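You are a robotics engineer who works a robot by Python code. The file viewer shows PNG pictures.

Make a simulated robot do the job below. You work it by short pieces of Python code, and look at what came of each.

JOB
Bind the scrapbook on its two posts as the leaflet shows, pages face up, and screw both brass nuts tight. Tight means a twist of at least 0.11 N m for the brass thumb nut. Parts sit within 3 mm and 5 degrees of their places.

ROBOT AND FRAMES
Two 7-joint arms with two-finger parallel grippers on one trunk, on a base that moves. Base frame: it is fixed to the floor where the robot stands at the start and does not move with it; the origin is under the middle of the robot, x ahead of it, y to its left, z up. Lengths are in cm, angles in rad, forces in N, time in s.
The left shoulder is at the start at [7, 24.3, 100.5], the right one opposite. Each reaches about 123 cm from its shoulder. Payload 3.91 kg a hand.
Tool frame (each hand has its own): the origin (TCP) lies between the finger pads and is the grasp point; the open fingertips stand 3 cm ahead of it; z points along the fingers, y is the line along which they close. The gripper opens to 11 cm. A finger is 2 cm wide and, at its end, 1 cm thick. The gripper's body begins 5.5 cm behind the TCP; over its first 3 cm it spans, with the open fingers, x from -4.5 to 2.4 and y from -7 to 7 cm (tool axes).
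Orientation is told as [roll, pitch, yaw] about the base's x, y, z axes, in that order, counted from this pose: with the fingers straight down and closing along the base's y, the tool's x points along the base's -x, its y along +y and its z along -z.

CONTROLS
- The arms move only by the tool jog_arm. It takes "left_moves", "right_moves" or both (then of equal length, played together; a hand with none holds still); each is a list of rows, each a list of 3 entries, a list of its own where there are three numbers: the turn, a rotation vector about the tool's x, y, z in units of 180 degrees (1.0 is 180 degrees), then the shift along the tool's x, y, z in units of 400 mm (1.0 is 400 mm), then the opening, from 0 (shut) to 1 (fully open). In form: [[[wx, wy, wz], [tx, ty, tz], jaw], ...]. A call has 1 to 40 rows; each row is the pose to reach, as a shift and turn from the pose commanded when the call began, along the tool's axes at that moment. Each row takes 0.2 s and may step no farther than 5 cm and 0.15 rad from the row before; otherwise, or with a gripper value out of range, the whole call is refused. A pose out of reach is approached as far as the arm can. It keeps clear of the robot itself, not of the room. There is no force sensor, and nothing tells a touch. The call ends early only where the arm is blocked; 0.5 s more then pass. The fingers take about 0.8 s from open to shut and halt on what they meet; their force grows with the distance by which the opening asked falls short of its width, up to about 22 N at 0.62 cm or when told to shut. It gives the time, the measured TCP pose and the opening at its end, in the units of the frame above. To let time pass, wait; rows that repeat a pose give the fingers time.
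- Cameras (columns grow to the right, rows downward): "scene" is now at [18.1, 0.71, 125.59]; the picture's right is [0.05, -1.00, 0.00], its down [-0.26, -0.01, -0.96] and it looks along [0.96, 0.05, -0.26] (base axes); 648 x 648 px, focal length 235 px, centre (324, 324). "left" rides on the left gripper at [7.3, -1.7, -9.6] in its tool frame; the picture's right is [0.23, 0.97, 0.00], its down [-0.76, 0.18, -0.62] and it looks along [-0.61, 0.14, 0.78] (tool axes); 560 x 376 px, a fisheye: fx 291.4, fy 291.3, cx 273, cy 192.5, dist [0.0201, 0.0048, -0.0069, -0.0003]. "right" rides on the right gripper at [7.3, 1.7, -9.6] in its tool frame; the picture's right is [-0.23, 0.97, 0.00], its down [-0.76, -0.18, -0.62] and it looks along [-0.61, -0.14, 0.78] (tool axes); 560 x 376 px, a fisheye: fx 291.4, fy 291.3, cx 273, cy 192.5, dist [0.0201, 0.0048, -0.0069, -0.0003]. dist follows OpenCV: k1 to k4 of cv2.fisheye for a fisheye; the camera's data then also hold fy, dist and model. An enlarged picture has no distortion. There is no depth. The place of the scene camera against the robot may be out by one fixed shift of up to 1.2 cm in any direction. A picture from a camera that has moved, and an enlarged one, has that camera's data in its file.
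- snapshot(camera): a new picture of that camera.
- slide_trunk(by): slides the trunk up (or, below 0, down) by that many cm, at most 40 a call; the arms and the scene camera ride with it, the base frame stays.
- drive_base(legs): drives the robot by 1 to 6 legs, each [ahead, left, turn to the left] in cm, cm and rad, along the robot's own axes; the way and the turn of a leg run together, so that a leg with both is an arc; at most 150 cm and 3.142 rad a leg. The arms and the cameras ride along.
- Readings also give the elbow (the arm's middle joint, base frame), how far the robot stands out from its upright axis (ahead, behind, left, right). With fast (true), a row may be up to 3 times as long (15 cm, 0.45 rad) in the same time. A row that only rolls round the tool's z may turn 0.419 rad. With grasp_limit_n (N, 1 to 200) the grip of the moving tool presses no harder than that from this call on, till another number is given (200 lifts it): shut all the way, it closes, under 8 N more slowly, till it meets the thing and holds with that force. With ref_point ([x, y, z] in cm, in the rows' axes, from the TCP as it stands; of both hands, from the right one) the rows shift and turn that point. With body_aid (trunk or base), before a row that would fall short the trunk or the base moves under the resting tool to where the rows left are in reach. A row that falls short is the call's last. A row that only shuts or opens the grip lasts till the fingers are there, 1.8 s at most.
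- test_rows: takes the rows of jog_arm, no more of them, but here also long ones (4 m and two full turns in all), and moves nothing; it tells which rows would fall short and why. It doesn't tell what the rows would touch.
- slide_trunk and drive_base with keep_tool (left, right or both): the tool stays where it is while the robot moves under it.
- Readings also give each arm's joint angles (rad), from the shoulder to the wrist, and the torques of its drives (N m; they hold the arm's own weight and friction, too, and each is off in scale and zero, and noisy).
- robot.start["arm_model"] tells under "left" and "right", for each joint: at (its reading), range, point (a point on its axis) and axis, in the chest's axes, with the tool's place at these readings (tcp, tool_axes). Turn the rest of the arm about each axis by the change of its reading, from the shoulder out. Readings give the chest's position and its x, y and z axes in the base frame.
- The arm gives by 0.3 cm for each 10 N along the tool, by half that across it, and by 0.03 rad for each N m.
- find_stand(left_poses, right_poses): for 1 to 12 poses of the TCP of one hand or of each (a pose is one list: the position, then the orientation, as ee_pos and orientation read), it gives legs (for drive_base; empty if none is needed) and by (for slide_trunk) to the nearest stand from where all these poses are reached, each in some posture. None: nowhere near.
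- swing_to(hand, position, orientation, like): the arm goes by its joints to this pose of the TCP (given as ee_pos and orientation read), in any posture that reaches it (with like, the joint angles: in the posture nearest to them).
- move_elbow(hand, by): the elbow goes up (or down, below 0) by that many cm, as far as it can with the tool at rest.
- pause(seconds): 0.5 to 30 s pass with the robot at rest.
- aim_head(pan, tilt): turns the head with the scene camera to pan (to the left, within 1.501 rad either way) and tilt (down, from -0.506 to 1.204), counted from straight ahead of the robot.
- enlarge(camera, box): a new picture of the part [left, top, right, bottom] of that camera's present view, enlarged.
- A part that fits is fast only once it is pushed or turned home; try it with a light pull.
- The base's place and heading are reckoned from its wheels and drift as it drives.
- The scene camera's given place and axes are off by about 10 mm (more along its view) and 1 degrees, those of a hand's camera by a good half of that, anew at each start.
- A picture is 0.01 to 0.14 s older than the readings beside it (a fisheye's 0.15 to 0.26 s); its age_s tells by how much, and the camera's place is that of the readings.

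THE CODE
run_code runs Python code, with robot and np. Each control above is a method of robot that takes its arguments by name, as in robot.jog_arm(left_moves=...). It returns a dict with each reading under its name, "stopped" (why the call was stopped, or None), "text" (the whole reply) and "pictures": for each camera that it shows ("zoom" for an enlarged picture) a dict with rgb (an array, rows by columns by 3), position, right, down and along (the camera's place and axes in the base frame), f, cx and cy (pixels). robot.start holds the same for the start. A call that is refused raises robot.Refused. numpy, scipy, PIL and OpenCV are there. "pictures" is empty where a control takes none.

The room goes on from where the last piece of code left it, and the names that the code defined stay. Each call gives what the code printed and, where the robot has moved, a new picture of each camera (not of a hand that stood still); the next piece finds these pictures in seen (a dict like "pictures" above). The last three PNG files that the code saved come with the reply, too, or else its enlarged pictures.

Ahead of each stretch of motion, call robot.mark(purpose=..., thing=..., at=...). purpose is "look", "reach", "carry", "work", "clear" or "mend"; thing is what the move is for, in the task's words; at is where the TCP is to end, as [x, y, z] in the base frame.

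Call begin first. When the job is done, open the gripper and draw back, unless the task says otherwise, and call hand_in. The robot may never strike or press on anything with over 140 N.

Request:
begin()

```text
The code runs in /workdir/runs/start0.
clock: 0.0
left_ee_pos: [71.68, 33.72, 107.81]
left_orientation: [0.0, 0.004, 0.001]
left_grip_width: 11.03
left_joint angles: [1.672, 0.965, -1.175, 1.824, -1.388, 2.012, -2.231]
left_joint torques: [27.25, -5.49, 22.64, -7.69, 0.0, -0.14, 0.17]
left_elbow: [40.2, 66.33, 105.3]
right_ee_pos: [69.49, -25.45, 117.41]
right_orientation: [-0.003, 0.003, 0.002]
right_grip_width: 10.98
right_joint angles: [1.915, 0.846, -1.309, 1.78, -1.216, 2.012, -2.096]
right_joint torques: [39.76, -6.04, 16.43, -5.86, -0.26, -0.03, -0.36]
right_elbow: [43.12, -62.41, 114.62]
trunk travel left (down, up): [-45.0, 49.0]
robot x, y, heading: [0.33, -0.28, 0.001]
stands out: [78.2, 27.0, 76.2, 71.4]
chest position: [1.06, 0.15, 100.51]
chest axes: [[1.0, 0.0, -0.0092], [0.0, 1.0, -0.0005], [0.0092, 0.0005, 1.0]]
head pan, tilt: [0.054, 0.257]
at 0 s; pictures: scene, right, left
```

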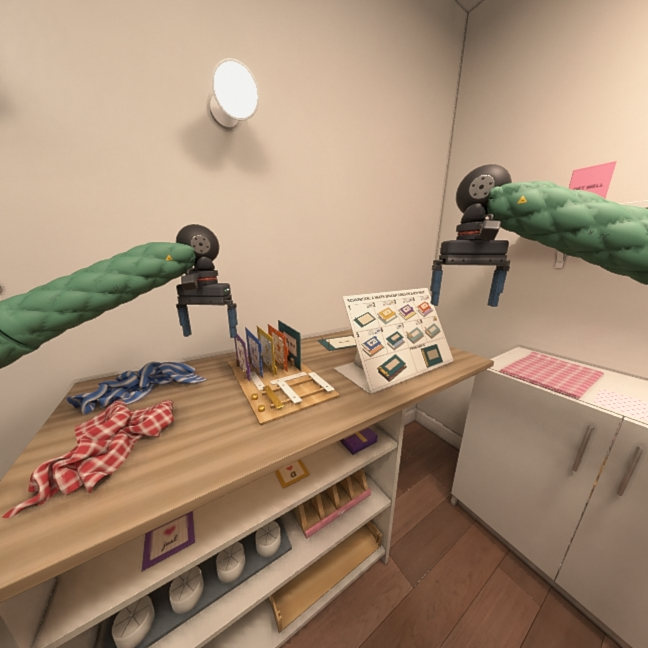

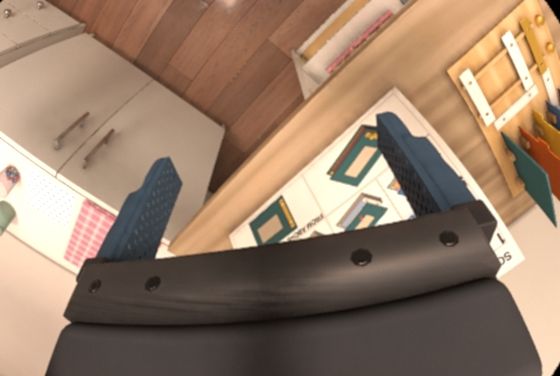

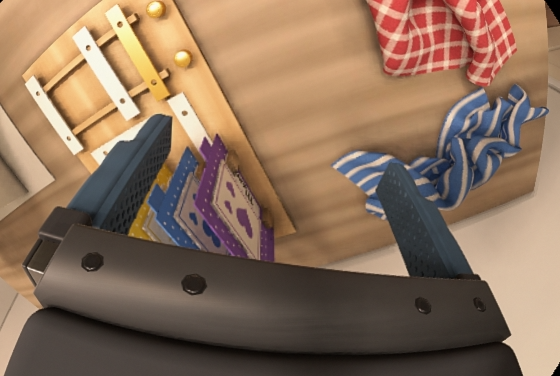

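```python
from PIL import Image
import cv2, json
def save(p,name):
    Image.fromarray(p['rgb']).save(name)
r=robot.enlarge(camera='scene',box=[335,280,460,405])
print(r['text']); z=r['pictures']['zoom']; print({k:v for k,v in z.items() if k!='rgb'}, z['rgb'].shape)
save(z,'z1.png')
r=robot.enlarge(camera='scene',box=[225,310,345,430]); z2=r['pictures']['zoom']; save(z2,'z2.png')
print(robot.start['arm_model'])
print({k:v for k,v in robot.start['pictures']['left'].items() if k!='rgb'})
print(robot.start.keys())
```

```text
5.18 times; it has an f, cx and cy of its own
{'position': array([ 18.1 ,   0.71, 125.59]), 'right': array([ 0.054 , -0.9985,  0.    ]), 'down': array([-0.2631, -0.0142, -0.9647]), 'along': array([ 0.9633,  0.0521, -0.2634]), 'f': 1216.6, 'cx': -57.0, 'cy': 228.1, 'age_s': 0.102} (648, 648, 3)
{'left': {'at': [1.67203, 0.96534, -1.17426, 1.82422, -1.38736, 2.01236, -2.23071], 'range': [[-1.15192, 2.96706], [-0.40143, 2.56563], [-2.56563, 2.56563], [0.03491, 2.51327], [-2.86234, 2.86234], [-2.00713, 2.00713], [-3.00197, 3.00197]], 'point': [[6.07, 15.54, 0.14], [6.07, 24.2, 0.14], [15.25, 37.54, 1.17], [39.3, 66.71, 5.29], [50.73, 57.77, 12.93], [69.29, 33.51, 27.74], [69.39, 33.51, 22.24]], 'axis': [[0.0, -1.0, -0.0005], [-0.1103, -0.0005, 0.9939], [-0.5657, -0.8222, -0.0632], [0.4173, -0.2194, -0.8819], [-0.5467, 0.7146, -0.4365], [0.7899, 0.6131, 0.0143], [-0.0175, -0.0008, 0.9998]], 'slides': [False, False, False, False, False, False, False], 'tcp': [69.62, 33.53, 8.75], 'tool_axes': [[-0.9998, -0.0001, -0.0175], [-0.0001, 1.0, 0.0008], [0.0175, 0.0008, -0.9998]]}, 'right': {'at': [1.91393, 0.84561, -1.30812, 1.78041, -1.21684, 2.01219, -2.09666], 'range': [[-1.15192, 2.96706], [-0.40143, 2.56563], [-2.56563, 2.56563], [0.03491, 2.51327], [-2.86234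, 2.86234], [-2.00713, 2.00713], [-3.00197, 3.00197]], 'point': [[6.07, -15.64, 0.12], [6.07, -24.3, 0.12], [16.17, -36.44, 3.83], [41.92, -62.4, 14.31], [51.77, -52.13, 22.47], [66.92, -25.59, 37.24], [67.01, -25.59, 31.74]], 'axis': [[0.0, -1.0, -0.0005], [0.3451, 0.0005, -0.9386], [0.6225, -0.7485, 0.2285], [-0.5156, -0.1726, 0.8393], [0.4463, 0.782, 0.435], [-0.8648, 0.5019, -0.0151], [0.0175, 0.0, -0.9998]], 'slides': [False, False, False, False, False, False, False], 'tcp': [67.25, -25.59, 18.24], 'tool_axes': [[-0.9998, 0.0, -0.0175], [0.0, 1.0, 0.0], [0.0175, 0.0, -0.9998]]}}
{'position': array([ 64.38,  31.82, 117.21]), 'right': array([-2.261e-01,  9.741e-01,  4.000e-04]), 'down': array([0.7625, 0.1768, 0.6224]), 'along': array([ 0.6062,  0.141 , -0.7827]), 'f': 291.4, 'cx': 273.0, 'cy': 192.5, 'fy': 291.3, 'dist': array([ 0.0201,  0.0048, -0.0069, -0.0003]), 'model': 'fisheye', 'age_s': 0.184}
dict_keys(['stopped', 'text', 'clock', 'left_ee_pos', 'left_orientation', 'left_grip_width', 'left_joint angles', 'left_joint torques', 'left_elbow', 'right_ee_pos', 'right_orientation', 'right_grip_width', 'right_joint angles', 'right_joint torques', 'right_elbow', 'trunk travel left (down, up)', 'robot x, y, heading', 'stands out', 'chest position', 'chest axes', 'head pan, tilt', 'pictures', 'arm_model'])
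at 0 s; pictures: z1.png, z2.png
```

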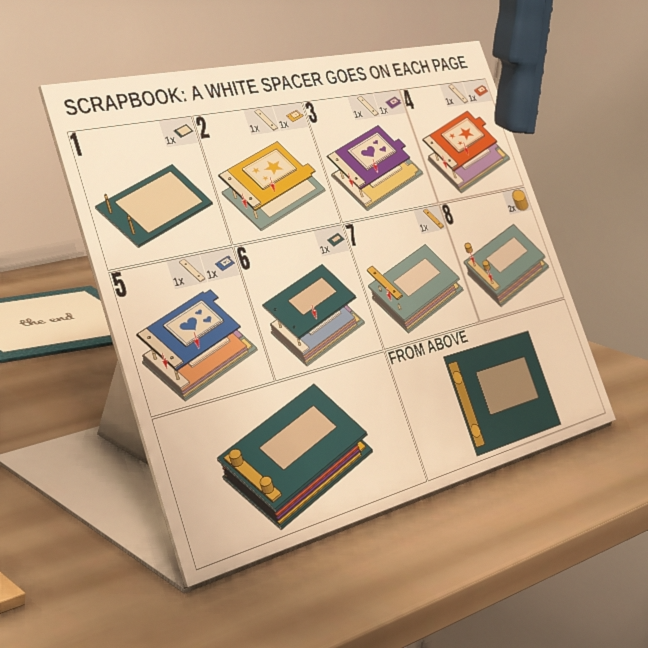

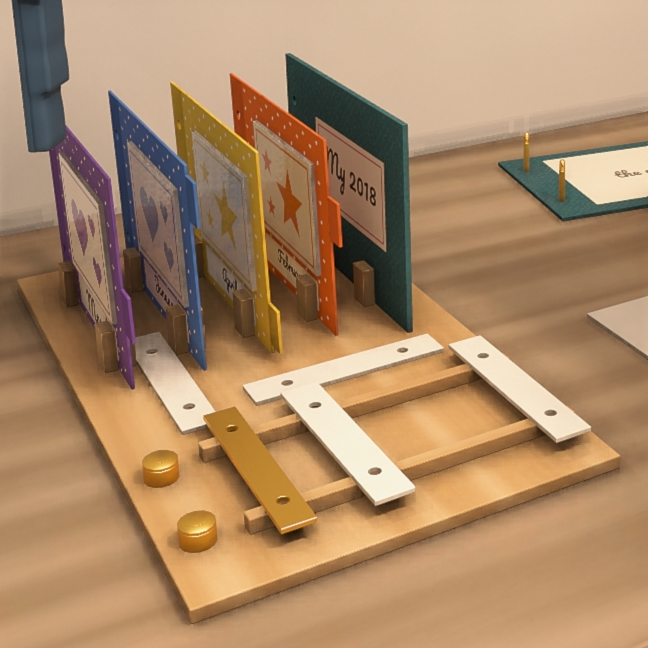

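```python
def zoom(cam,box,name=None):
    r=robot.enlarge(camera=cam,box=list(box)); z=r['pictures']['zoom']
    if name: save(z,name)
    return z
za=zoom('scene',[345,295,400,350],'z1.png')
zb=zoom('scene',[390,290,445,345],'z2.png')
zc=zoom('scene',[360,330,450,390],'z3.png')
```

```text
at 0 s; pictures: z1.png, z2.png, z3.png
```

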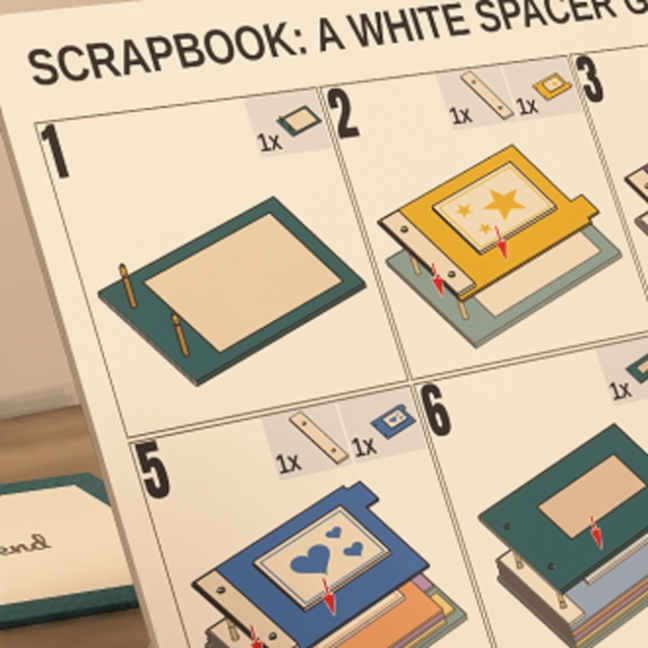

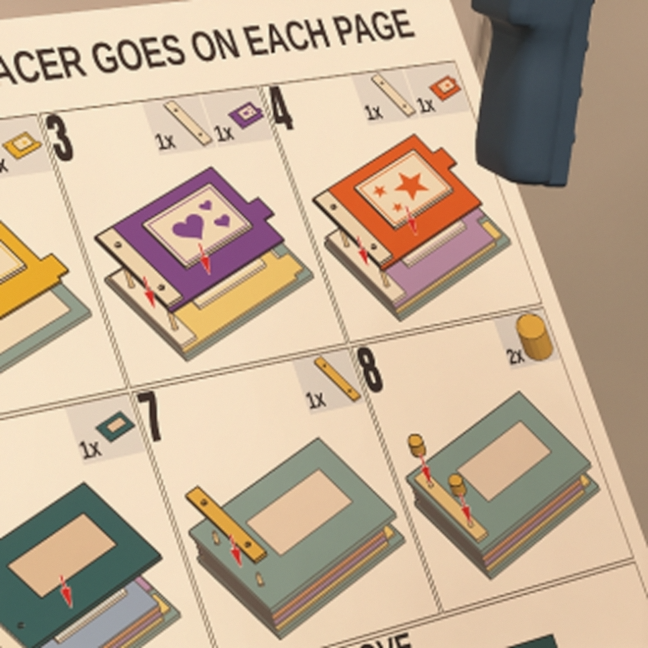

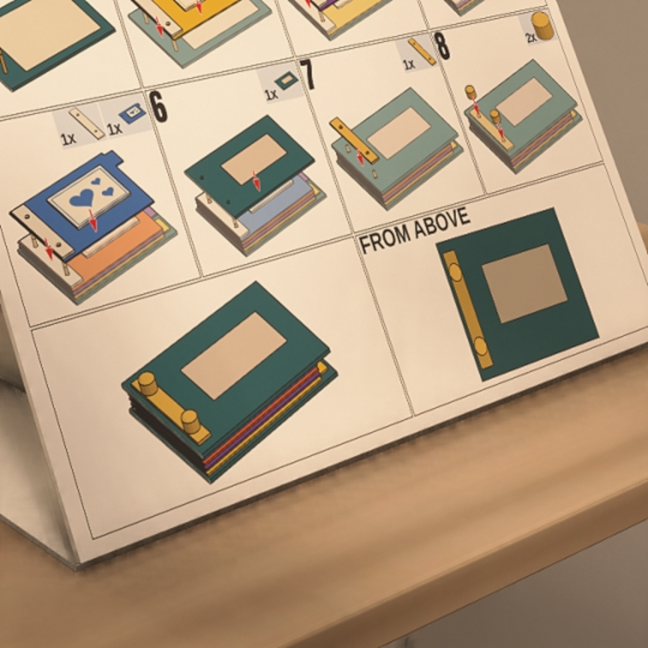

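```python
zd=zoom('scene',[305,315,375,385],'z1.png')
ze=zoom('left',[10,0,290,280],'z2.png')
zf=zoom('right',[380,0,560,240],'z3.png')
```

```text
at 0 s; pictures: z1.png, z2.png, z3.png
```

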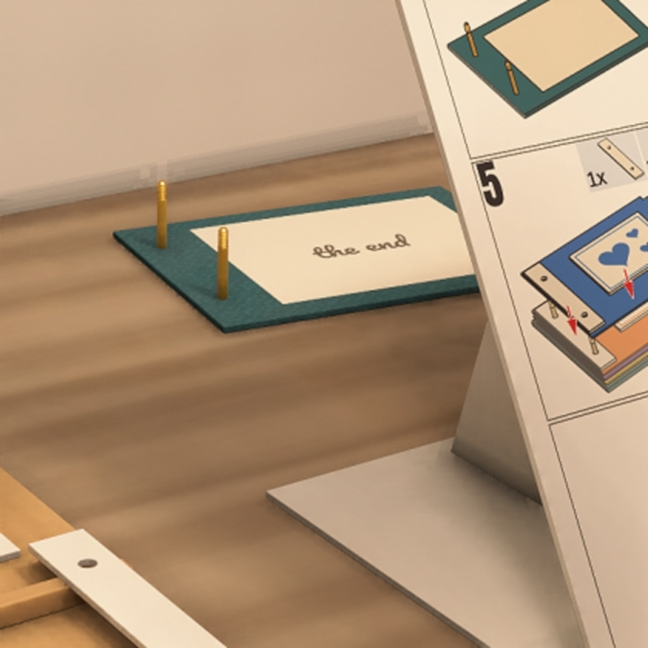

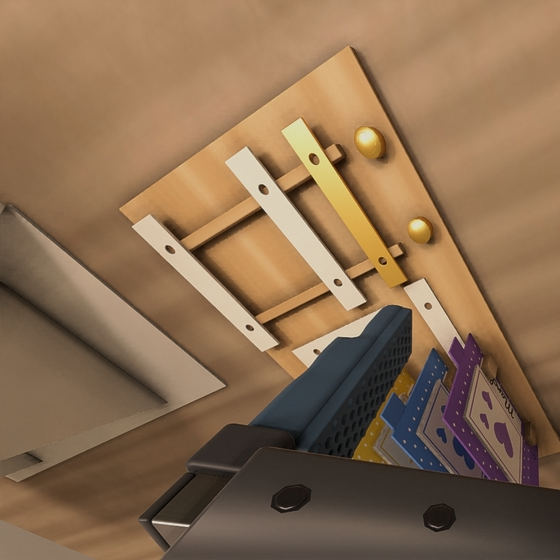

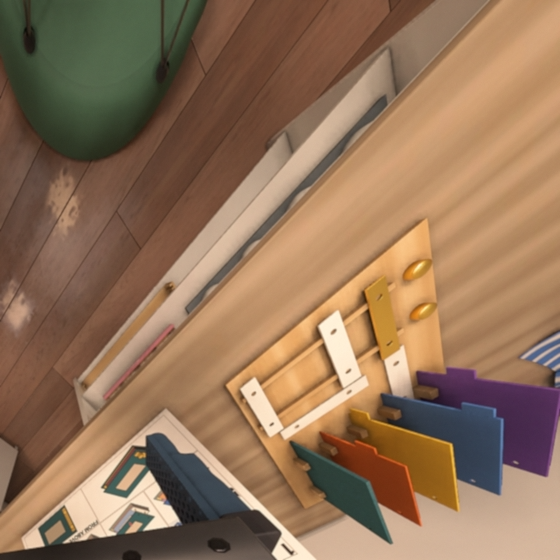

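```python
from scipy.spatial.transform import Rotation as Rot
np.set_printoptions(precision=2,suppress=True,linewidth=150)
def ray(p,u,v):
    if p.get('model')=='fisheye':
        K=np.array([[p['f'],0,p['cx']],[0,p['fy'],p['cy']],[0,0,1.]])
        x=(u-p['cx'])/p['f']; y=(v-p['cy'])/p['fy']; td=np.hypot(x,y); k=p['dist']; t=td
        for i in range(20):
            t=td/(1+k[0]*t**2+k[1]*t**4+k[2]*t**6+k[3]*t**8)
        s=np.sin(t)/max(td,1e-9); d=np.array([x*s,y*s,np.cos(t)])
    else:
        d=np.array([(u-p['cx'])/p['f'],(v-p['cy'])/p.get('fy',p['f']),1.])
    M=np.array([p['right'],p['down'],p['along']]).T
    d=M@d
    return np.array(p['position'],float),d/np.linalg.norm(d)
def proj(p,X):
    X=np.atleast_2d(np.array(X,float))
    M=np.array([p['right'],p['down'],p['along']])
    c=(X-np.array(p['position']))@M.T
    if p.get('model')=='fisheye':
        r=np.hypot(c[:,0],c[:,1]); t=np.arctan2(r,c[:,2]); k=p['dist']
        td=t*(1+k[0]*t**2+k[1]*t**4+k[2]*t**6+k[3]*t**8)
        return np.c_[p['cx']+p['f']*td*c[:,0]/r,p['cy']+p['fy']*td*c[:,1]/r]
    return np.c_[p['cx']+p['f']*c[:,0]/c[:,2],p['cy']+p.get('fy',p['f'])*c[:,1]/c[:,2]]
def tri(*obs):
    A=np.zeros((3,3));b=np.zeros(3);rs=[]
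    for p,u,v in obs:
        o,d=ray(p,u,v);P=np.eye(3)-np.outer(d,d);A+=P;b+=P@o;rs.append((o,P))
    X=np.linalg.solve(A,b)
    return X,np.array([np.linalg.norm(P@(X-o)) for o,P in rs])
def onz(p,u,v,z):
    o,d=ray(p,u,v); return o+d*(z-o[2])/d[2]
print(tri((z2,191,609),(ze,350,46),(zf,427,219)))
print(tri((z2,620,458),(ze,120,209),(zf,226,385)))
print('nutA',tri((z2,197,520),(ze,371,141),(zf,419,268)))
print('nutB',tri((z2,160,460),(ze,421,230),(zf,425,310)))
print('brass holes',tri((z2,283,499),(ze,314,158),(zf,378,297)),tri((z2,232,428),(ze,382,261),(zf,388,345)))
print('w1',tri((z2,375,471),(ze,264,189),(zf,334,332)),tri((z2,315,405),(ze,337,282),(zf,348,373)))
print('w2',tri((z2,550,412),(ze,170,249),(zf,255,393)),tri((z2,483,355),(ze,250,328),(zf,270,423)))
print('page tops far', tri((z2,286,54),(zf,391,542)),tri((z2,230,73),(zf,421,524)),tri((z2,171,82),(zf,459,510)),tri((z2,109,91),(zf,501,493)))
print('near', tri((z2,408,124),(zf,371,483)))
```

```text
(array([63.59, 18.73, 87.58]), array([1.39, 1.27, 0.8 ]))
(array([76.71,  0.02, 87.45]), array([1.43, 1.2 , 0.46]))
nutA (array([68.03, 19.84, 88.55]), array([1.7 , 1.42, 1.04]))
nutB (array([72.81, 23.28, 88.61]), array([1.71, 1.39, 1.06]))
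brass holes (array([69.81, 16.13, 88.77]), array([1.56, 1.31, 0.81])) (array([75.87, 20.39, 88.83]), array([1.59, 1.33, 0.79]))
w1 (array([72.55, 12.24, 88.76]), array([1.53, 1.3 , 0.62])) (array([78.49, 16.59, 88.83]), array([1.57, 1.33, 0.64]))
w2 (array([78.5 ,  3.83, 88.85]), array([1.56, 1.26, 0.57])) (array([84.54,  8.  , 88.71]), array([1.75, 1.25, 0.92]))
page tops far (array([101.77,  21.97, 102.86]), array([1.21, 1.21])) (array([ 99.22,  25.2 , 102.13]), array([1.23, 1.23])) (array([ 97.15,  28.59, 102.06]), array([1.18, 1.18])) (array([ 94.83,  31.87, 102.02]), array([1.21, 1.21]))
near (array([ 87.44,  11.45, 102.94]), array([0.74, 0.74]))
at 0 s; pictures: none, as the robot has not moved
```

```python
S0=robot.start['pictures']['scene']
zt=87.0
for n,(u,v) in dict(post1=(162,247),post2=(223,297),cFL=(113,235),cNL=(224,330),cFR=(443,187),leafbaseL=(266,493)).items():
    print(n,onz(zd,u,v,zt))
for n,(u,v) in dict(lfNL=(186,587),lfNR=(615,421),lfB=(0,456)).items():
    print(n,onz(z,u,v,zt))
for n,(u,v) in dict(tNR=(494,361),tN1=(0,590),tN2=(250,472),tFL=(80,380),tF1=(200,359),tF2=(320,334),tL=(0,484)).items():
    print(n,onz(S0,u,v,zt))
R0=robot.start['pictures']['right'];L0=robot.start['pictures']['left']
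print('leaflet TL',tri((z,39,85),(R0,524,258)))
print('leaflet NL',tri((z,186,587),(R0,395,87)))
print('leaflet NR',tri((z,615,421),(R0,229,235)))
za=zoom('scene',[300,260,540,500],'z1.png')
zb=zoom('right',[130,60,560,376],'z2.png')
zc=zoom('left',[200,0,560,376],'z3.png')
```

```text
post1 [126.39   7.3   87.  ]
post2 [119.19   3.84  87.  ]
cFL [128.16  10.05  87.  ]
cNL [114.81   3.65  87.  ]
cFR [137.49  -8.19  87.  ]
leafbaseL [97.47  1.4  87.  ]
lfNL [81.23 -9.96 87.  ]
lfNR [106.28 -45.79  87.  ]
lfB [97.74  0.94 87.  ]
tNR [107.35 -61.83  87.  ]
tN1 [34.9  40.94 87.  ]
tN2 [52.65 16.56 87.  ]
tFL [84.12 85.68 87.  ]
tF1 [102.96  55.43  87.  ]
tF2 [138.64   9.39  87.  ]
tL [47.82 60.24 87.  ]
leaflet TL (array([ 88.06,  -1.47, 114.12]), array([1.04, 1.04]))
leaflet NL (array([77.24, -9.52, 89.25]), array([0.27, 0.27]))
leaflet NR (array([ 97.74, -40.73,  90.89]), array([0.49, 0.49]))
at 0 s; pictures: z1.png, z2.png, z3.png
```

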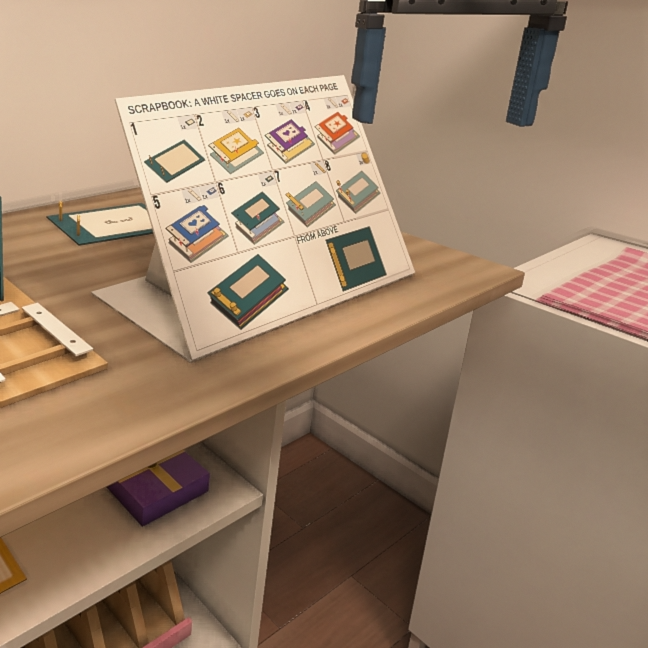

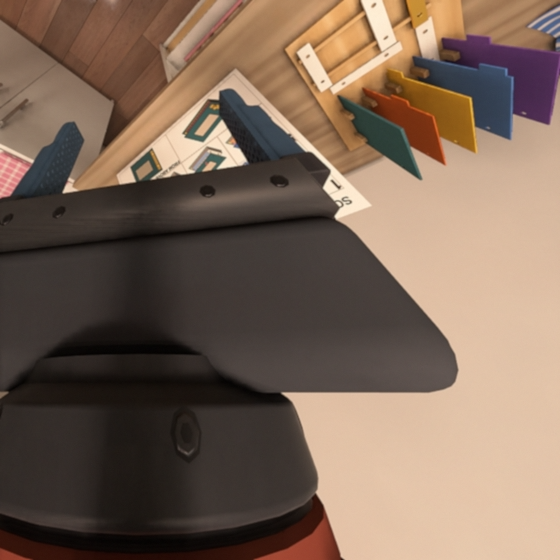

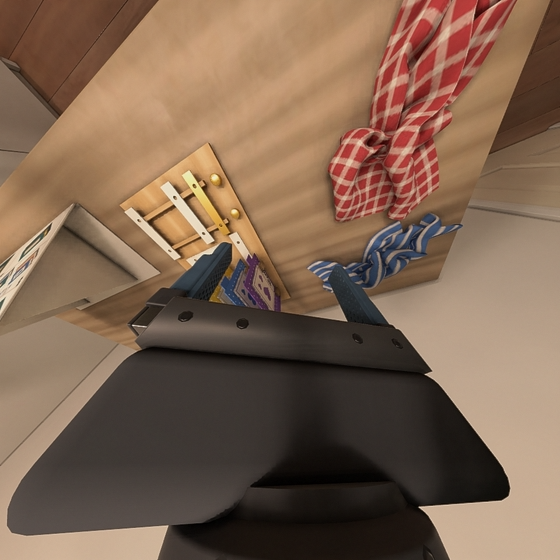

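```python
from scipy.optimize import least_squares
def adj(p,par):
    # par: rotvec (cam axes), shift (cam axes)
    M=np.array([p['right'],p['down'],p['along']]).T
    U_,_,V_=np.linalg.svd(M);M=U_@V_
    q=dict(p); M2=M@Rot.from_rotvec(par[:3]).as_matrix()
    q['right'],q['down'],q['along']=M2.T; q['position']=np.array(p['position'])+M@par[3:6]
    return q
# express correction in base frame for start pictures
def adjw(p,par):
    q=dict(p);R=Rot.from_rotvec(par[:3]).as_matrix()
    for k in('right','down','along'): q[k]=R@np.array(p[k])
    q['position']=np.array(p['position'])+par[3:6]; return q
obs={
'tN':[(0,z2,191,609),(1,ze,350,46),(2,zf,427,219)],
'tR':[(0,z2,620,458),(1,ze,120,209),(2,zf,226,385)],
'b1':[(0,z2,283,499),(1,ze,314,158),(2,zf,378,297)],
'b2':[(0,z2,232,428),(1,ze,382,261),(2,zf,388,345)],
'w11':[(0,z2,375,471),(1,ze,264,189),(2,zf,334,332)],
'w12':[(0,z2,315,405),(1,ze,337,282),(2,zf,348,373)],
'w21':[(0,z2,550,412),(1,ze,170,249),(2,zf,255,393)],
'w22':[(0,z2,483,355),(1,ze,250,328),(2,zf,270,423)],
'gT':[(0,z2,286,54),(2,zf,391,542)],'oT':[(0,z2,230,73),(2,zf,421,524)],'yT':[(0,z2,171,82),(2,zf,459,510)],'bT':[(0,z2,109,91),(2,zf,501,493)],
'gN':[(0,z2,408,124),(2,zf,371,483)],
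'lTL':[(0,z,39,85),(2,R0,524,258)],
'lNL':[(0,z,186,587),(2,R0,395,87),(1,ze,5,204)],
'lNR':[(0,z,615,421),(2,R0,229,235)],
'lB':[(0,zd,266,493),(1,ze,227,385)],
}
names=list(obs)
X0=np.array([tri(*[o[1:] for o in obs[n]])[0] for n in names])
def res(x):
    c=x[:18].reshape(3,6);X=x[18:].reshape(-1,3);r=[];P=dict(zip(names,X))
    for n in names:
        for i,p,u,v in obs[n]:
            r+=list((proj(adjw(p,c[i]),P[n])[0]-[u,v])/1.5)
    r+=list(c[0,:3]/0.012)+list(c[0,3:]/1.0)
    for i in(1,2): r+=list(c[i,:3]/0.008)+list(c[i,3:]/0.4)
    for a,b in[('tN','tR'),('b1','b2'),('b1','w21'),('w21','w22'),('oT','yT'),('yT','bT'),('gT','gN'),('lNL','lNR'),('lNL','lB')]:
        r.append((P[a][2]-P[b][2])/(0.05 if a[0]!='l' else 0.2))
    return np.array(r)
s=least_squares(res,np.r_[np.zeros(18),X0.ravel()])
c0=s.x[:18].reshape(3,6);print(c0[:,:3]*57.3,c0[:,3:],s.cost)
P0=dict(zip(names,s.x[18:].reshape(-1,3)))
d=P0['tR']-P0['tN'];ang=np.arctan2(d[1],d[0])+np.pi/2;print('heading',np.degrees(ang))
Wd=np.array([np.cos(ang),np.sin(ang),0]);Ud=np.array([np.sin(ang),-np.cos(ang),0]);T=np.array([Ud,Wd,[0,0,1]])
for n in names: print(n,P0[n],T@P0[n])
zt=P0['lB'][2]-0.2
for n,(u,v) in dict(post1=(162,247),post2=(223,297),cFL=(113,235),cNL=(224,330),cFR=(443,187)).items():
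    print(n,T@onz(adjw(zd,c0[0]),u,v,zt+0.3))
Sa=adjw(S0,c0[0])
for n,(u,v) in dict(tNR=(494,361),tN1=(0,590),tN2=(250,472),tFL=(80,380),tF1=(200,359),tF2=(320,334),tL=(0,484)).items():
    print(n,T@onz(Sa,u,v,zt))
for n,(u,v) in dict(corner=(414,421),skirt=(460,449),cab=(453,503),cab2=(625,645),shelf=(386,561)).items():
    print(n,T@onz(Sa,u,v,0))
print('base nose',onz(zf,90,160,20),onz(zf,90,160,10))
```

```text
[[-0.22  0.31  0.82]
 [ 0.01 -0.07 -0.2 ]
 [ 0.32 -0.27  0.29]] [[-0.53  0.7  -1.68]
 [ 0.3  -0.16 -0.06]
 [-0.22  0.05  0.33]] 11.92930385349463
heading 35.657877063065996
tN [63.19 19.37 86.73] [21.1  62.64 86.73]
tR [76.5   0.82 86.71] [43.93 62.64 86.71]
b1 [69.51 16.87 88.07] [26.81 66.31 88.07]
b2 [75.57 21.17 88.07] [26.85 73.74 88.07]
w11 [72.26 12.99 88.02] [31.57 66.29 88.02]
w12 [78.17 17.37 88.1 ] [31.45 73.64 88.1 ]
w21 [78.36  4.62 88.08] [41.92 66.36 88.08]
w22 [84.42  8.88 88.08] [42.   73.77 88.08]
gT [103.99  25.06 100.93] [ 40.26  99.1  100.93]
oT [101.22  28.36 100.18] [ 35.96  98.77 100.18]
yT [ 98.76  31.72 100.18] [ 31.8   98.73 100.18]
bT [ 96.22  35.04 100.18] [ 27.62  98.61 100.18]
gN [ 88.59  13.78 100.94] [ 40.45  80.02 100.94]
lTL [ 90.14   0.57 112.57] [ 52.08  73.57 112.57]
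lNL [78.31 -8.15 86.43] [52.27 58.87 86.43]
lNR [102.88 -42.26  86.45] [94.31 58.95 86.45]
lB [93.7   3.03 86.36] [52.16 77.89 86.36]
post1 [ 63.01 103.33  86.46]
post2 [61.87 95.9  86.46]
cFL [ 61.8  106.16  86.46]
cNL [59.65 92.41 86.46]
cFR [ 81.2  103.57  86.46]
tNR [108.53  51.31  86.16]
tN1 [-13.67  50.58  86.16]
tN2 [15.63 51.19 86.16]
tFL [-21.68 113.56  86.16]
tF1 [ 12.52 111.85  86.16]
tF2 [ 68.41 114.67  86.16]
tL [-21.78  71.39  86.16]
corner [153.61 112.2    0.  ]
skirt [156.3   77.22   0.  ]
cab [116.63  58.85   0.  ]
cab2 [119.44   1.67   0.  ]
shelf [68.24 59.73 -0.  ]
base nose [32.16 -7.6  20.  ] [29.35 -6.1  10.  ]
at 0 s; pictures: none, as the robot has not moved
```

```python
AM=robot.start['arm_model']
def fk(h,q,chest_p,chest_R):
    m=AM[h];R=np.eye(3);t=np.zeros(3);pts=[]
    for i in range(7):
        a=np.array(m['axis'][i],float);a/=np.linalg.norm(a);p=np.array(m['point'][i],float)
        pts.append(R@p+t)
        Ri=Rot.from_rotvec(a*(q[i]-m['at'][i])).as_matrix()
        t=R@(p-Ri@p)+t;R=R@Ri
    tcp=R@np.array(m['tcp'])+t;A=np.array(m['tool_axes']).T;U_,_,V_=np.linalg.svd(A);A=R@(U_@V_)
    return chest_R@tcp+chest_p,chest_R@A,np.array(pts)@chest_R.T+chest_p
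R_DOWN=np.diag([-1.,1,-1])
def ori2R(o): return Rot.from_euler('xyz',o).as_matrix()@R_DOWN
def R2ori(R): return Rot.from_matrix(R@R_DOWN.T).as_euler('xyz')
st=robot.start
cp=np.array(st['chest position']);cR=np.array(st['chest axes']).T
for h in('left','right'):
    p,R,pts=fk(h,st[h+'_joint angles'],cp,cR);print(p,st[h+'_ee_pos'],R2ori(R),pts[3],st[h+'_elbow'])
def ik(h,p,R,q0,cp,cR,w=0.05):
    rg=np.array(AM[h]['range'])
    def f(q):
        pp,RR,_=fk(h,q,cp,cR)
        return np.r_[(pp-p),30*Rot.from_matrix(RR@R.T).as_rotvec(),w*(q-q0)]
    s=least_squares(f,np.clip(q0,rg[:,0]+1e-3,rg[:,1]-1e-3),bounds=(rg[:,0],rg[:,1]))
    return s.x,np.linalg.norm(s.fun[:6])
def frame(zv,xv):
    zv=np.array(zv,float);zv/=np.linalg.norm(zv);xv=np.array(xv,float);xv=xv-zv*(xv@zv);xv/=np.linalg.norm(xv)
    return np.array([xv,np.cross(zv,xv),zv]).T
def rot(ax,deg):
    ax=np.array(ax,float);return Rot.from_rotvec(ax/np.linalg.norm(ax)*np.radians(deg)).as_matrix()
# table frame: chest x=+w, y=-u
cRt=np.array([[0,-1,0],[1,0,0],[0,0,1.]])
al=12
Rrack=frame([0,np.cos(np.radians(al)),-np.sin(np.radians(al))],[0,0,1])
Prack=np.array([[0,-1,0],[0,0,1],[-1,0,0.]]).T  # page right, up, normal
Pfin=rot([0,0,1],-8.5)@rot([0,1,0],-20)
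Rfin=Pfin@Prack.T@Rrack
for (ru,rw,rz) in[(46,16,138),(46,16,128),(54,16,135)]:
    cpt=np.array([ru,rw+0.8,rz]);print('stand',ru,rw,rz)
    q=np.array(st['right_joint angles'])
    for n,p,R in[('pre',[45,70,120],Rrack),('rack',[24,80,96],Rrack),('rackG',[40,80,96],Rrack),('up',[34,80,122],Rrack),('mid',[58,90,126],Rot.from_rotvec(0.5*Rot.from_matrix(Rfin@Rrack.T).as_rotvec()).as_matrix()@Rrack),('over',[78,98,118],Rfin),('fin',[78,98,93],Rfin)]:
        q,e=ik('right',np.array(p,float),R,q,cpt,cRt);pts=fk('right',q,cpt,cRt)[2];print(n,q,round(e,2),pts[3],pts[5])
    q=np.array(st['left_joint angles'])
    for n,p in[('sp',[31,70,91]),('post',[62,100,91])]:
        q,e=ik('left',np.array(p,float),frame([0,0,-1],[0,-1,0]),q,cpt,cRt);pts=fk('left',q,cpt,cRt)[2];print(n,q,round(e,2),pts[3],pts[5])
```

```text
[ 70.79  33.67 108.57] [71.68, 33.72, 107.81] [ 0.   -0.01 -0.  ] [ 40.42  66.85 105.4 ] [40.2, 66.33, 105.3]
[ 68.47 -25.46 118.18] [69.49, -25.45, 117.41] [-0.   -0.01 -0.  ] [ 43.08 -62.26 114.5 ] [43.12, -62.41, 114.62]
stand 46 16 138
pre [ 0.15  0.07 -0.8   2.49 -0.71 -1.45 -2.63] 0.0 [71.39 34.1  85.1 ] [ 45.    51.41 123.95]
rack [ 0.18 -0.06 -0.96  1.78 -1.   -1.14 -2.09] 0.0 [64.24 35.27 85.7 ] [24.   61.41 99.95]
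rackG [ 0.13  0.2  -0.86  2.01 -0.85 -1.09 -2.12] 0.0 [78.2  32.53 85.37] [40.   61.41 99.95]
up [ 0.38 -0.06 -0.84  2.19 -0.69 -1.47 -2.53] 0.0 [64.35 45.77 89.34] [ 34.    61.41 125.95]
mid [ 0.53 -0.07  0.01  2.15  0.57 -1.87 -2.73] 0.0 [66.43 53.84 93.79] [ 68.83  78.95 137.03]
over [ 0.64  0.27  0.17  1.48  1.57 -2.01 -2.55] 0.0 [85.5  57.34 99.14] [ 95.86  99.32 124.36]
fin [ 0.48  0.27  0.11  1.22  1.45 -1.89 -2.98] 0.0 [85.31 50.68 94.07] [95.86 99.33 99.36]
sp [ 0.98  0.85 -1.52  2.16 -2.11  1.46 -1.81] 0.0 [-16.28  55.26 117.22] [ 31.    70.   109.99]
post [ 1.14  0.09 -1.45  1.15 -1.98  1.47 -2.09] 0.0 [ 20.66  72.54 116.49] [ 62.   100.   109.99]
stand 46 16 128
pre [ 1.81  0.37 -1.89  2.51 -2.78  2.01  2.04] 0.94 [ 86.74  73.23 139.58] [ 44.19  52.06 123.88]
rack [ 1.62 -0.1  -2.19  1.9  -2.86  1.82  2.28] 0.0 [ 61.99  76.43 128.88] [23.99 61.41 99.96]
rackG [ 1.8   0.01 -2.44  2.14 -2.86  1.77  2.55] 0.0 [ 68.69  76.09 138.25] [39.99 61.41 99.95]
up [ 2.13  0.12 -2.09  2.22 -2.53  1.66  2.28] 0.0 [ 73.36  69.34 155.85] [ 33.99  61.41 125.96]
mid [ 2.05  0.94 -1.97  2.13 -1.86  0.57  1.44] 0.0 [111.87  54.17 143.28] [ 68.83  78.96 137.04]
over [ 1.39  1.04 -1.39  1.52 -0.47  1.21  0.24] 0.0 [115.04  53.11 123.41] [ 95.86  99.33 124.35]
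fin [ 1.11  0.95 -1.43  1.36 -0.47  1.16 -0.08] 0.0 [112.1   54.19 113.62] [95.86 99.33 99.35]
sp [ 1.1   0.87 -1.46  2.26 -1.96  1.56 -1.77] 0.0 [-17.22  56.7  111.69] [ 31.    70.   109.99]
post [ 1.25  0.12 -1.43  1.24 -1.9   1.56 -2.04] 0.0 [ 18.99  74.47 111.79] [ 62.   100.   109.99]
stand 54 16 135
pre [ 0.06 -0.23 -0.82  2.39 -0.87 -1.34 -2.81] 0.0 [63.46 28.76 83.31] [ 45.    51.41 123.95]
rack [ 0.12 -0.26 -0.9   1.67 -1.13 -1.07 -2.17] 0.0 [61.42 32.   84.42] [24.   61.41 99.95]
rackG [ 0.07 -0.03 -0.8   1.95 -0.94 -1.04 -2.27] 0.0 [73.94 29.58 81.5 ] [40.   61.41 99.95]
up [ 0.3  -0.32 -0.81  2.07 -0.85 -1.37 -2.66] 0.0 [58.74 40.56 87.76] [ 34.    61.41 125.95]
mid [ 0.57 -0.37  0.04  2.13  0.27 -1.96 -2.89] 0.0 [58.85 53.69 94.99] [ 68.83  78.95 137.03]
over [ 0.67  0.15  0.17  1.56  1.48 -2.01 -2.46] 0.0 [86.87 59.2  95.81] [ 95.86  99.32 124.36]
fin [ 0.47  0.16  0.13  1.34  1.38 -1.88 -2.88] 0.0 [87.5  50.93 89.66] [95.86 99.33 99.36]
sp [ 1.02  1.01 -1.52  2.21 -2.04  1.42 -1.92] 0.0 [-14.1   50.28 119.05] [ 31.    70.   109.99]
post [ 1.18  0.24 -1.46  1.3  -1.93  1.49 -2.09] 0.0 [ 20.52  72.55 115.56] [ 62.   100.   109.99]
at 0 s; pictures: none, as the robot has not moved
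```

```python
def ik_sw(h,p,R,q0,cp,cR,sw):
    # swivel: 0 = elbow straight outward, + = up
    rg=np.array(AM[h]['range'])
    def f(q):
        pp,RR,pts=fk(h,q,cp,cR)
        return np.r_[(pp-p),30*Rot.from_matrix(RR@R.T).as_rotvec(),10*(swivel(h,pts)-sw)]
    s=least_squares(f,np.clip(q0,rg[:,0]+1e-3,rg[:,1]-1e-3),bounds=(rg[:,0],rg[:,1]))
    return s.x,np.linalg.norm(s.fun)
def swivel(h,pts):
    a=pts[5]-pts[1];a/=np.linalg.norm(a);up=np.array([0,0,1.])-a*a[2];up/=np.linalg.norm(up)
    out=np.cross(a,up)*(1 if h=='right' else -1);e=pts[3]-pts[1]
    return np.arctan2(e@up,e@out)
for h in('left','right'): print(h,swivel(h,fk(h,st[h+'_joint angles'],cp,cR)[2]))
Rmid=Rot.from_rotvec(0.5*Rot.from_matrix(Rfin@Rrack.T).as_rotvec()).as_matrix()@Rrack
for (ru,rw,rz) in[(46,14,135),(52,14,128)]:
    cpt=np.array([ru,rw+0.8,rz]);print('stand',ru,rw,rz)
    for n,p,R in[('rack',[24,80,96],Rrack),('rackG',[40,80,96],Rrack),('up',[34,80,115],Rrack),('mid',[58,90,124],Rmid),('fin',[78,98,93],Rfin)]:
        for sw in(-0.6,-0.3,0,0.3):
            q,e=ik_sw('right',np.array(p,float),R,np.array([1.2,0.6,-1.4,1.9,-2. if n!='fin' else -0.5,1.2,1.5 if n!='fin' else 0]),cpt,cRt,sw);pts=fk('right',q,cpt,cRt)[2];print(n,sw,q,round(e,2),pts[3])
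```

```text
left -0.2800801602904565
right -0.18336498306877086
stand 46 14 135
rack -0.6 [ 1.45 -0.07 -2.11  1.78 -2.86  1.8   2.17] 10.06 [ 63.37  74.05 127.25]
rack -0.3 [ 1.48 -0.09 -2.16  1.78 -2.86  1.79  2.22] 7.43 [ 62.34  74.12 128.84]
rack 0 [ 1.52 -0.11 -2.21  1.78 -2.86  1.78  2.28] 4.82 [ 61.24  74.11 130.45]
rack 0.3 [ 1.55 -0.14 -2.26  1.79 -2.86  1.76  2.33] 2.22 [ 60.05  74.01 132.1 ]
rackG -0.6 [ 1.54  0.14 -2.21  2.01 -2.86  1.8   2.27] 11.97 [ 75.17  74.76 131.82]
rackG -0.3 [ 1.58  0.11 -2.28  2.01 -2.86  1.79  2.34] 9.49 [ 73.22  74.98 133.93]
rackG 0 [ 1.63  0.06 -2.35  2.01 -2.86  1.78  2.42] 7.02 [ 71.15  75.06 136.01]
rackG 0.3 [ 1.67  0.02 -2.42  2.01 -2.86  1.76  2.5 ] 4.58 [ 68.92  74.98 138.06]
up -0.6 [ 1.53  0.25 -1.8   2.13 -2.86  1.85  1.87] 8.5 [ 80.1   74.13 132.75]
up -0.3 [ 1.6   0.23 -1.88  2.13 -2.86  1.84  1.95] 6.01 [ 79.05  74.36 135.81]
up 0 [ 1.66  0.2  -1.97  2.13 -2.86  1.82  2.04] 3.54 [ 77.83  74.42 138.92]
up 0.3 [ 1.72  0.17 -2.05  2.13 -2.86  1.8   2.12] 1.11 [ 76.39  74.27 142.14]
mid -0.6 [ 0.87  0.74 -0.7   2.1  -2.11  1.18  1.04] 0.0 [105.1   54.5  110.69]
mid -0.3 [ 1.15  0.9  -1.07  2.1  -2.05  0.95  1.19] 0.0 [110.71  54.66 122.31]
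mid 0 [ 1.56  0.96 -1.57  2.1  -2.04  0.71  1.36] 0.0 [112.63  54.72 135.07]
mid 0.3 [ 1.97  0.9  -2.07  2.1  -2.1   0.47  1.59] 0.0 [110.7   54.69 147.83]
fin -0.6 [ 0.65  0.68 -0.61  1.2  -1.05  1.45  0.1 ] 0.0 [102.61  49.84 102.63]
fin -0.3 [ 0.81  0.79 -0.97  1.2  -0.79  1.31 -0.01] 0.0 [106.74  51.46 109.13]
fin 0 [ 1.03  0.86 -1.38  1.2  -0.5   1.21 -0.16] 0.0 [108.81  54.04 116.28]
fin 0.3 [ 1.28  0.85 -1.82  1.2  -0.19  1.15 -0.34] 0.0 [108.65  57.35 123.42]
stand 52 14 128
rack -0.6 [ 1.46 -0.11 -1.97  1.75 -2.86  1.81  2.04] 8.93 [ 67.19  73.86 121.2 ]
rack -0.3 [ 1.49 -0.12 -2.02  1.76 -2.86  1.8   2.09] 6.27 [ 66.45  73.91 122.79]
rack 0 [ 1.53 -0.14 -2.07  1.76 -2.86  1.79  2.14] 3.62 [ 65.65  73.89 124.42]
rack 0.3 [ 1.56 -0.16 -2.12  1.76 -2.86  1.78  2.19] 0.98 [ 64.78  73.8  126.11]
rackG -0.6 [ 1.53  0.14 -2.05  2.02 -2.86  1.82  2.11] 10.3 [ 80.62  74.81 124.89]
rackG -0.3 [ 1.58  0.11 -2.12  2.02 -2.86  1.81  2.18] 7.78 [ 79.13  75.   127.24]
rackG 0 [ 1.63  0.08 -2.18  2.02 -2.86  1.8   2.26] 5.27 [ 77.52  75.04 129.6 ]
rackG 0.3 [ 1.68  0.04 -2.25  2.03 -2.86  1.78  2.33] 2.79 [ 75.74  74.93 132.  ]
up -0.6 [ 1.52  0.17 -1.65  2.07 -2.86  1.89  1.74] 7.14 [ 81.71  74.73 125.3 ]
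up -0.3 [ 1.57  0.16 -1.72  2.07 -2.86  1.88  1.81] 4.58 [ 81.26  74.85 127.96]
up 0 [ 1.62  0.15 -1.79  2.07 -2.86  1.86  1.88] 2.02 [ 80.7   74.84 130.7 ]
up 0.3 [ 1.72  0.12 -1.89  2.08 -2.82  1.83  1.99] 0.0 [ 79.41  74.49 135.46]
mid -0.6 [ 1.04  0.65 -0.77  2.08 -2.12  1.27  1.15] 0.0 [106.85  60.86 107.96]
mid -0.3 [ 1.3   0.79 -1.12  2.08 -2.04  1.04  1.3 ] 0.0 [112.55  60.22 119.42]
mid 0 [ 1.66  0.85 -1.55  2.08 -1.99  0.8   1.44] 0.0 [114.64  58.99 132.01]
mid 0.3 [ 2.02  0.8  -1.99  2.08 -2.    0.55  1.62] 0.0 [112.93  57.27 144.59]
fin -0.6 [ 0.7   0.69 -0.65  1.35 -1.04  1.37  0.25] 0.0 [108.98  51.08  97.16]
fin -0.3 [ 0.88  0.81 -1.01  1.35 -0.78  1.21  0.12] 0.0 [113.35  52.73 104.66]
fin 0 [ 1.13  0.87 -1.44  1.35 -0.48  1.1  -0.05] 0.0 [115.34  55.25 112.89]
fin 0.3 [ 1.41  0.85 -1.9   1.35 -0.15  1.04 -0.26] 0.0 [114.77  58.41 121.12]
at 0 s; pictures: none, as the robot has not moved
```

```python
LF=np.array([[52.1+a*42.2,58.9+b*14.7,86.4+b*26.2] for a in np.linspace(0,1,22) for b in np.linspace(0,1,16)])
def segd(P,a,b):
    d=b-a;t=np.clip((P-a)@d/(d@d),0,1);return np.linalg.norm(P-a-t[:,None]*d,axis=1).min()
def elbow_at(h,sh,wr,sw,L1=54.2,L2=50.1):
    a=wr-sh;D=np.linalg.norm(a);a=a/D;up=np.array([0,0,1.])-a*a[2];up/=np.linalg.norm(up);out=np.cross(a,up)*(1 if h=='right' else -1)
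    x=(L1**2-L2**2+D*D)/(2*D);r=np.sqrt(max(L1**2-x*x,0));return sh+a*x+r*(np.cos(sw)*out+np.sin(sw)*up),D
for ru in(40,46,52,58):
  for rw in(10,16):
    for rz in(132,145):
        sh=np.array([ru+24.3,rw+6.8,rz]);o=f'{ru} {rw} {rz} '
        for n,wr in[('G',[40.4,61.4,100]),('fin',[96,97,99.5])]:
            wr=np.array(wr);o+=n+': '
            for sw in(-0.9,-0.6,-0.3,0,0.3,0.6):
                e,D=elbow_at('right',sh,wr,sw);o+='%.1f '%segd(LF,e,wr)
            o+='D%.0f | '%D
        shl=np.array([ru-24.3,rw+6.8,rz]);o+='L %.0f'%np.linalg.norm(shl-[63,103,110])
        print(o)
```

```text
40 10 132 G: 7.7 6.7 6.2 6.0 6.4 7.4 D60 | fin: 0.8 2.9 5.0 5.9 5.8 5.2 D92 | L 101
40 10 145 G: 9.4 8.3 7.5 7.2 7.2 8.0 D68 | fin: 0.8 0.9 2.0 2.8 3.2 4.7 D98 | L 104
40 16 132 G: 6.9 5.7 5.0 4.8 4.9 5.8 D56 | fin: 0.8 4.5 6.8 7.9 7.8 7.8 D87 | L 96
40 16 145 G: 8.7 7.5 6.6 6.0 5.9 6.4 D64 | fin: 0.9 2.1 4.3 5.4 6.0 7.6 D93 | L 99
46 10 132 G: 7.0 6.0 5.5 5.5 6.0 7.2 D63 | fin: 2.4 5.7 7.8 8.6 8.3 7.7 D90 | L 98
46 10 145 G: 8.7 7.6 7.0 6.7 6.9 7.8 D70 | fin: 0.4 3.0 4.8 5.7 5.9 6.8 D96 | L 102
46 16 132 G: 6.0 5.0 3.7 3.1 4.5 5.6 D58 | fin: 3.5 7.4 9.7 10.5 10.3 10.1 D85 | L 93
46 16 145 G: 7.9 6.7 5.9 5.4 5.5 6.4 D66 | fin: 1.5 4.9 7.0 8.2 8.7 9.8 D91 | L 97
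52 10 132 G: 6.4 5.5 5.0 5.1 5.7 7.1 D66 | fin: 5.1 8.5 10.3 11.0 10.6 9.9 D89 | L 96
52 10 145 G: 8.2 7.2 6.6 6.4 6.7 7.9 D73 | fin: 3.0 5.6 7.4 8.3 8.4 9.0 D94 | L 100
52 16 132 G: 5.4 3.8 1.7 1.6 4.0 5.6 D62 | fin: 6.5 10.2 12.2 12.9 12.6 12.3 D83 | L 90
52 16 145 G: 7.3 6.2 5.4 5.1 5.3 6.5 D69 | fin: 4.2 7.5 9.6 10.6 11.0 11.8 D89 | L 94
58 10 132 G: 6.0 5.1 4.7 4.9 5.6 7.1 D69 | fin: 7.8 10.9 12.6 13.1 12.6 11.9 D88 | L 94
58 10 145 G: 7.8 6.8 6.3 6.2 6.7 8.0 D76 | fin: 5.4 8.0 9.7 10.5 10.6 10.9 D93 | L 98
58 16 132 G: 4.9 2.0 0.4 1.0 3.9 5.8 D65 | fin: 9.3 12.8 14.5 15.1 14.6 14.2 D82 | L 88
58 16 145 G: 6.8 5.7 5.1 5.0 5.3 6.7 D73 | fin: 6.7 9.9 11.9 12.8 13.1 13.7 D88 | L 92
at 0 s; pictures: none, as the robot has not moved
```

```python
for al in(15,25):
  a=np.radians(al);Rr=frame([0,np.cos(a),-np.sin(a)],[0,0,1]);Rf=rot([0,0,1],-8.5)@rot([0,1,0],-22)@Prack.T@Rr
  zg=94
  wf=np.array([78,97.3+(zg-93.5),93])-19*Rf[:,2];print('al',al,'final wrist',wf)
  for su,sw_ in[(72,14),(72,19),(78,14),(78,19),(84,14),(84,19)]:
    for rz in(140.6,):
        sh=np.array([su,sw_,rz]);o=f'{su} {sw_} {rz} '
        for n,wr in[('G',np.array([40.4,79.5,zg])-19*Rr[:,2]),('Gup',np.array([40.4,79.5,zg+8])-19*Rr[:,2]),('fin',wf)]:
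            o+=n+': '
            for sw in(-0.9,-0.6,-0.3,0,0.3):
                e,D=elbow_at('right',sh,wr,sw);o+='%.1f '%segd(LF,e,wr)
            o+='D%.0f | '%D
        print(o)
print(robot.find_stand.__doc__)
```

```text
al 15 final wrist [ 95.56 100.15  99.88]
72 14 140.6 G: 8.2 7.2 6.6 6.4 6.8 D70 | Gup: 10.9 10.1 9.6 9.6 10.1 D66 | fin: 0.4 2.4 3.9 4.7 4.8 D98 | 
72 19 140.6 G: 7.6 6.4 5.7 5.4 5.7 D67 | Gup: 10.2 9.2 8.6 8.6 9.0 D63 | fin: 1.4 4.6 6.7 7.6 7.9 D94 | 
78 14 140.6 G: 7.7 6.8 6.2 6.1 6.7 D73 | Gup: 10.5 9.6 9.2 9.3 9.9 D69 | fin: 2.6 5.2 6.8 7.5 7.5 D97 | 
78 19 140.6 G: 7.0 5.9 5.3 5.2 5.5 D70 | Gup: 9.7 8.7 8.2 8.2 8.8 D66 | fin: 4.3 7.4 9.4 10.2 10.5 D92 | 
84 14 140.6 G: 7.3 6.4 6.0 6.0 6.6 D77 | Gup: 10.1 9.3 8.9 9.1 9.8 D73 | fin: 5.2 7.7 9.3 9.9 9.9 D96 | 
84 19 140.6 G: 6.5 5.5 5.0 5.0 5.5 D74 | Gup: 9.3 8.4 7.5 8.0 8.8 D69 | fin: 6.9 10.0 11.8 12.5 12.7 D92 | 
al 25 final wrist [ 94.98 103.38  99.45]
72 14 140.6 G: 8.5 7.5 7.0 6.9 7.3 D69 | Gup: 11.2 10.3 10.0 10.1 10.7 D65 | fin: 0.9 0.9 1.3 1.7 2.6 D101 | 
72 19 140.6 G: 7.8 6.7 6.1 5.9 6.2 D66 | Gup: 10.4 9.5 9.1 9.1 9.6 D62 | fin: 0.4 3.0 4.9 5.8 6.7 D97 | 
78 14 140.6 G: 8.0 7.0 6.6 6.6 7.1 D72 | Gup: 10.7 9.9 9.6 9.8 10.4 D68 | fin: 0.8 3.0 4.5 5.0 5.5 D100 | 
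78 19 140.6 G: 7.2 6.2 5.7 5.6 6.1 D69 | Gup: 9.9 9.0 8.6 8.7 9.4 D65 | fin: 3.1 6.1 8.0 8.8 9.5 D95 | 
84 14 140.6 G: 7.6 6.8 6.4 6.5 7.1 D76 | Gup: 10.4 9.6 9.4 9.6 10.4 D72 | fin: 3.6 5.9 7.3 7.8 8.1 D99 | 
84 19 140.6 G: 6.8 5.9 5.5 5.4 6.1 D73 | Gup: 9.5 8.7 7.5 8.5 9.4 D69 | fin: 5.9 8.9 10.8 11.4 12.0 D95 | 
None
at 0 s; pictures: none, as the robot has not moved
```

```python
import time
robot.mark(purpose='reach',thing='scrapbook pages',at=[69.5,-25.5,157.4])
r=robot.slide_trunk(by=40,keep_tool='left');print(r['text'])
r=robot.aim_head(pan=0.1,tilt=0.85);print(r['text']);print(r['pictures'].keys())
```

```text
clock: 6.4
left_ee_pos: [71.73, 33.68, 107.74]
left_orientation: [0.0, 0.004, 0.001]
left_grip_width: 11.03
left_joint angles: [1.225, 1.047, -1.388, 1.927, -1.777, 1.515, -2.272]
left_joint torques: [26.67, 2.41, 26.12, -3.99, 0.15, -0.44, 0.36]
left_elbow: [35.58, 69.14, 130.73]
right_ee_pos: [69.47, -25.39, 157.26]
right_orientation: [-0.003, 0.003, 0.002]
right_grip_width: 10.98
right_joint angles: [1.915, 0.848, -1.304, 1.785, -1.213, 2.016, -2.091]
right_joint torques: [40.84, -6.87, 16.28, -6.29, -0.17, 0.08, -0.43]
right_elbow: [42.79, -62.48, 153.98]
trunk travel left (down, up): [-85.0, 9.0]
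robot x, y, heading: [0.33, -0.28, 0.001]
stands out: [77.5, 27.0, 78.2, 71.5]
chest position: [1.34, 0.05, 140.38]
chest axes: [[1.0, 0.0, -0.0091], [0.0, 1.0, -0.0006], [0.0091, 0.0006, 1.0]]
head pan, tilt: [0.054, 0.257]
clock: 7.8
left_ee_pos: [71.72, 33.69, 107.78]
left_orientation: [0.0, 0.004, 0.001]
left_grip_width: 11.03
left_joint angles: [1.225, 1.049, -1.388, 1.929, -1.777, 1.515, -2.272]
left_joint torques: [28.16, 3.2, 24.0, -4.8, 0.05, -0.48, 0.26]
left_elbow: [35.61, 69.25, 130.86]
right_ee_pos: [69.48, -25.38, 157.28]
right_orientation: [-0.003, 0.003, 0.002]
right_grip_width: 10.98
right_joint angles: [1.915, 0.846, -1.304, 1.785, -1.213, 2.016, -2.091]
right_joint torques: [39.79, -6.82, 16.03, -6.48, -0.13, -0.01, -0.42]
right_elbow: [42.79, -62.48, 153.98]
trunk travel left (down, up): [-85.0, 9.0]
robot x, y, heading: [0.33, -0.28, 0.001]
stands out: [77.5, 27.0, 78.2, 71.5]
chest position: [1.34, 0.06, 140.38]
chest axes: [[1.0, 0.0, -0.0091], [0.0, 1.0, -0.0006], [0.0091, 0.0006, 1.0]]
head pan, tilt: [0.101, 0.85]
dict_keys([])
at 8 s; pictures: scene, right
```

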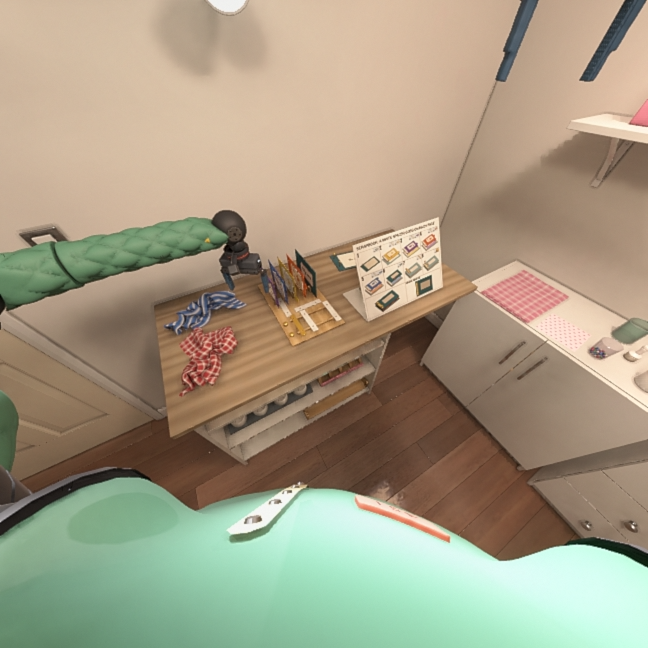

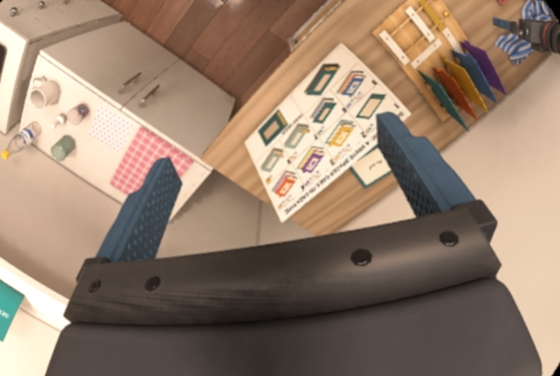

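```python
S1=seen['scene'];R1=seen['right']
print({k:v for k,v in S1.items() if k!='rgb'})
S1a=adjw(S1,c0[0])
def onu(p,u,v,uu):
    o,d=ray(p,u,v);o=T@o;d=T@d;return o+d*(uu-o[0])/d[0]
def onw(p,u,v,ww):
    o,d=ray(p,u,v);o=T@o;d=T@d;return o+d*(ww-o[1])/d[1]
print('corner',[T@onz(S1a,u,v,0) for u,v in[(423,364),(470,410),(521,469),(529,483),(246,464),(373,390),(160,415)]])
print('wall corner',tri((S1a,495,85),(Sa,452,140)), T@tri((S1a,495,85),(Sa,452,140))[0])
for uu in(150,155,160): print(uu,onu(S1a,594,186,uu),onu(S1a,648,147,uu))
for uu in(125,130,135,140): print(uu,onu(S1a,570,123,uu),onu(S1a,648,127,uu))
a=zoom('scene',[520,60,648,200],'z1.png');b=zoom('right',[0,180,200,376],'z2.png');c=zoom('right',[230,30,510,260],'z3.png')
print('pink',T@tri((S1a,630,124),(Sa,570,190))[0])
```

```text
{'position': array([ 16.01,   1.06, 158.86]), 'right': array([ 0.1 , -0.99, -0.  ]), 'down': array([-0.75, -0.08, -0.65]), 'along': array([ 0.65,  0.07, -0.76]), 'f': 234.7, 'cx': 324.0, 'cy': 324.0, 'age_s': 0.104}
corner [array([120.09,  58.22,   0.  ]), array([122.03,  16.62,   0.  ]), array([119.19, -20.82,   0.  ]), array([116.62, -27.1 ,   0.  ]), array([-18.8 ,  58.73,   0.  ]), array([73.61, 59.75,  0.  ]), array([-59.98, 113.83,   0.  ])]
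wall corner (array([ 88.1 , -25.51, 152.39]), array([0.06, 0.06])) [ 72.09  56.71 152.39]
150 [150.    50.43 122.34] [150.    44.98 135.99]
155 [155.    51.73 121.12] [155.    46.08 135.24]
160 [160.    53.02 119.9 ] [160.    47.18 134.5 ]
125 [125.    61.11 141.81] [125.    42.66 143.55]
130 [130.    63.13 141.16] [130.    43.9  142.97]
135 [135.    65.15 140.5 ] [135.    45.14 142.39]
140 [140.    67.17 139.85] [140.    46.38 141.81]
pink [116.43  44.18 144.59]
at 8 s; pictures: z1.png, z2.png, z3.png
```

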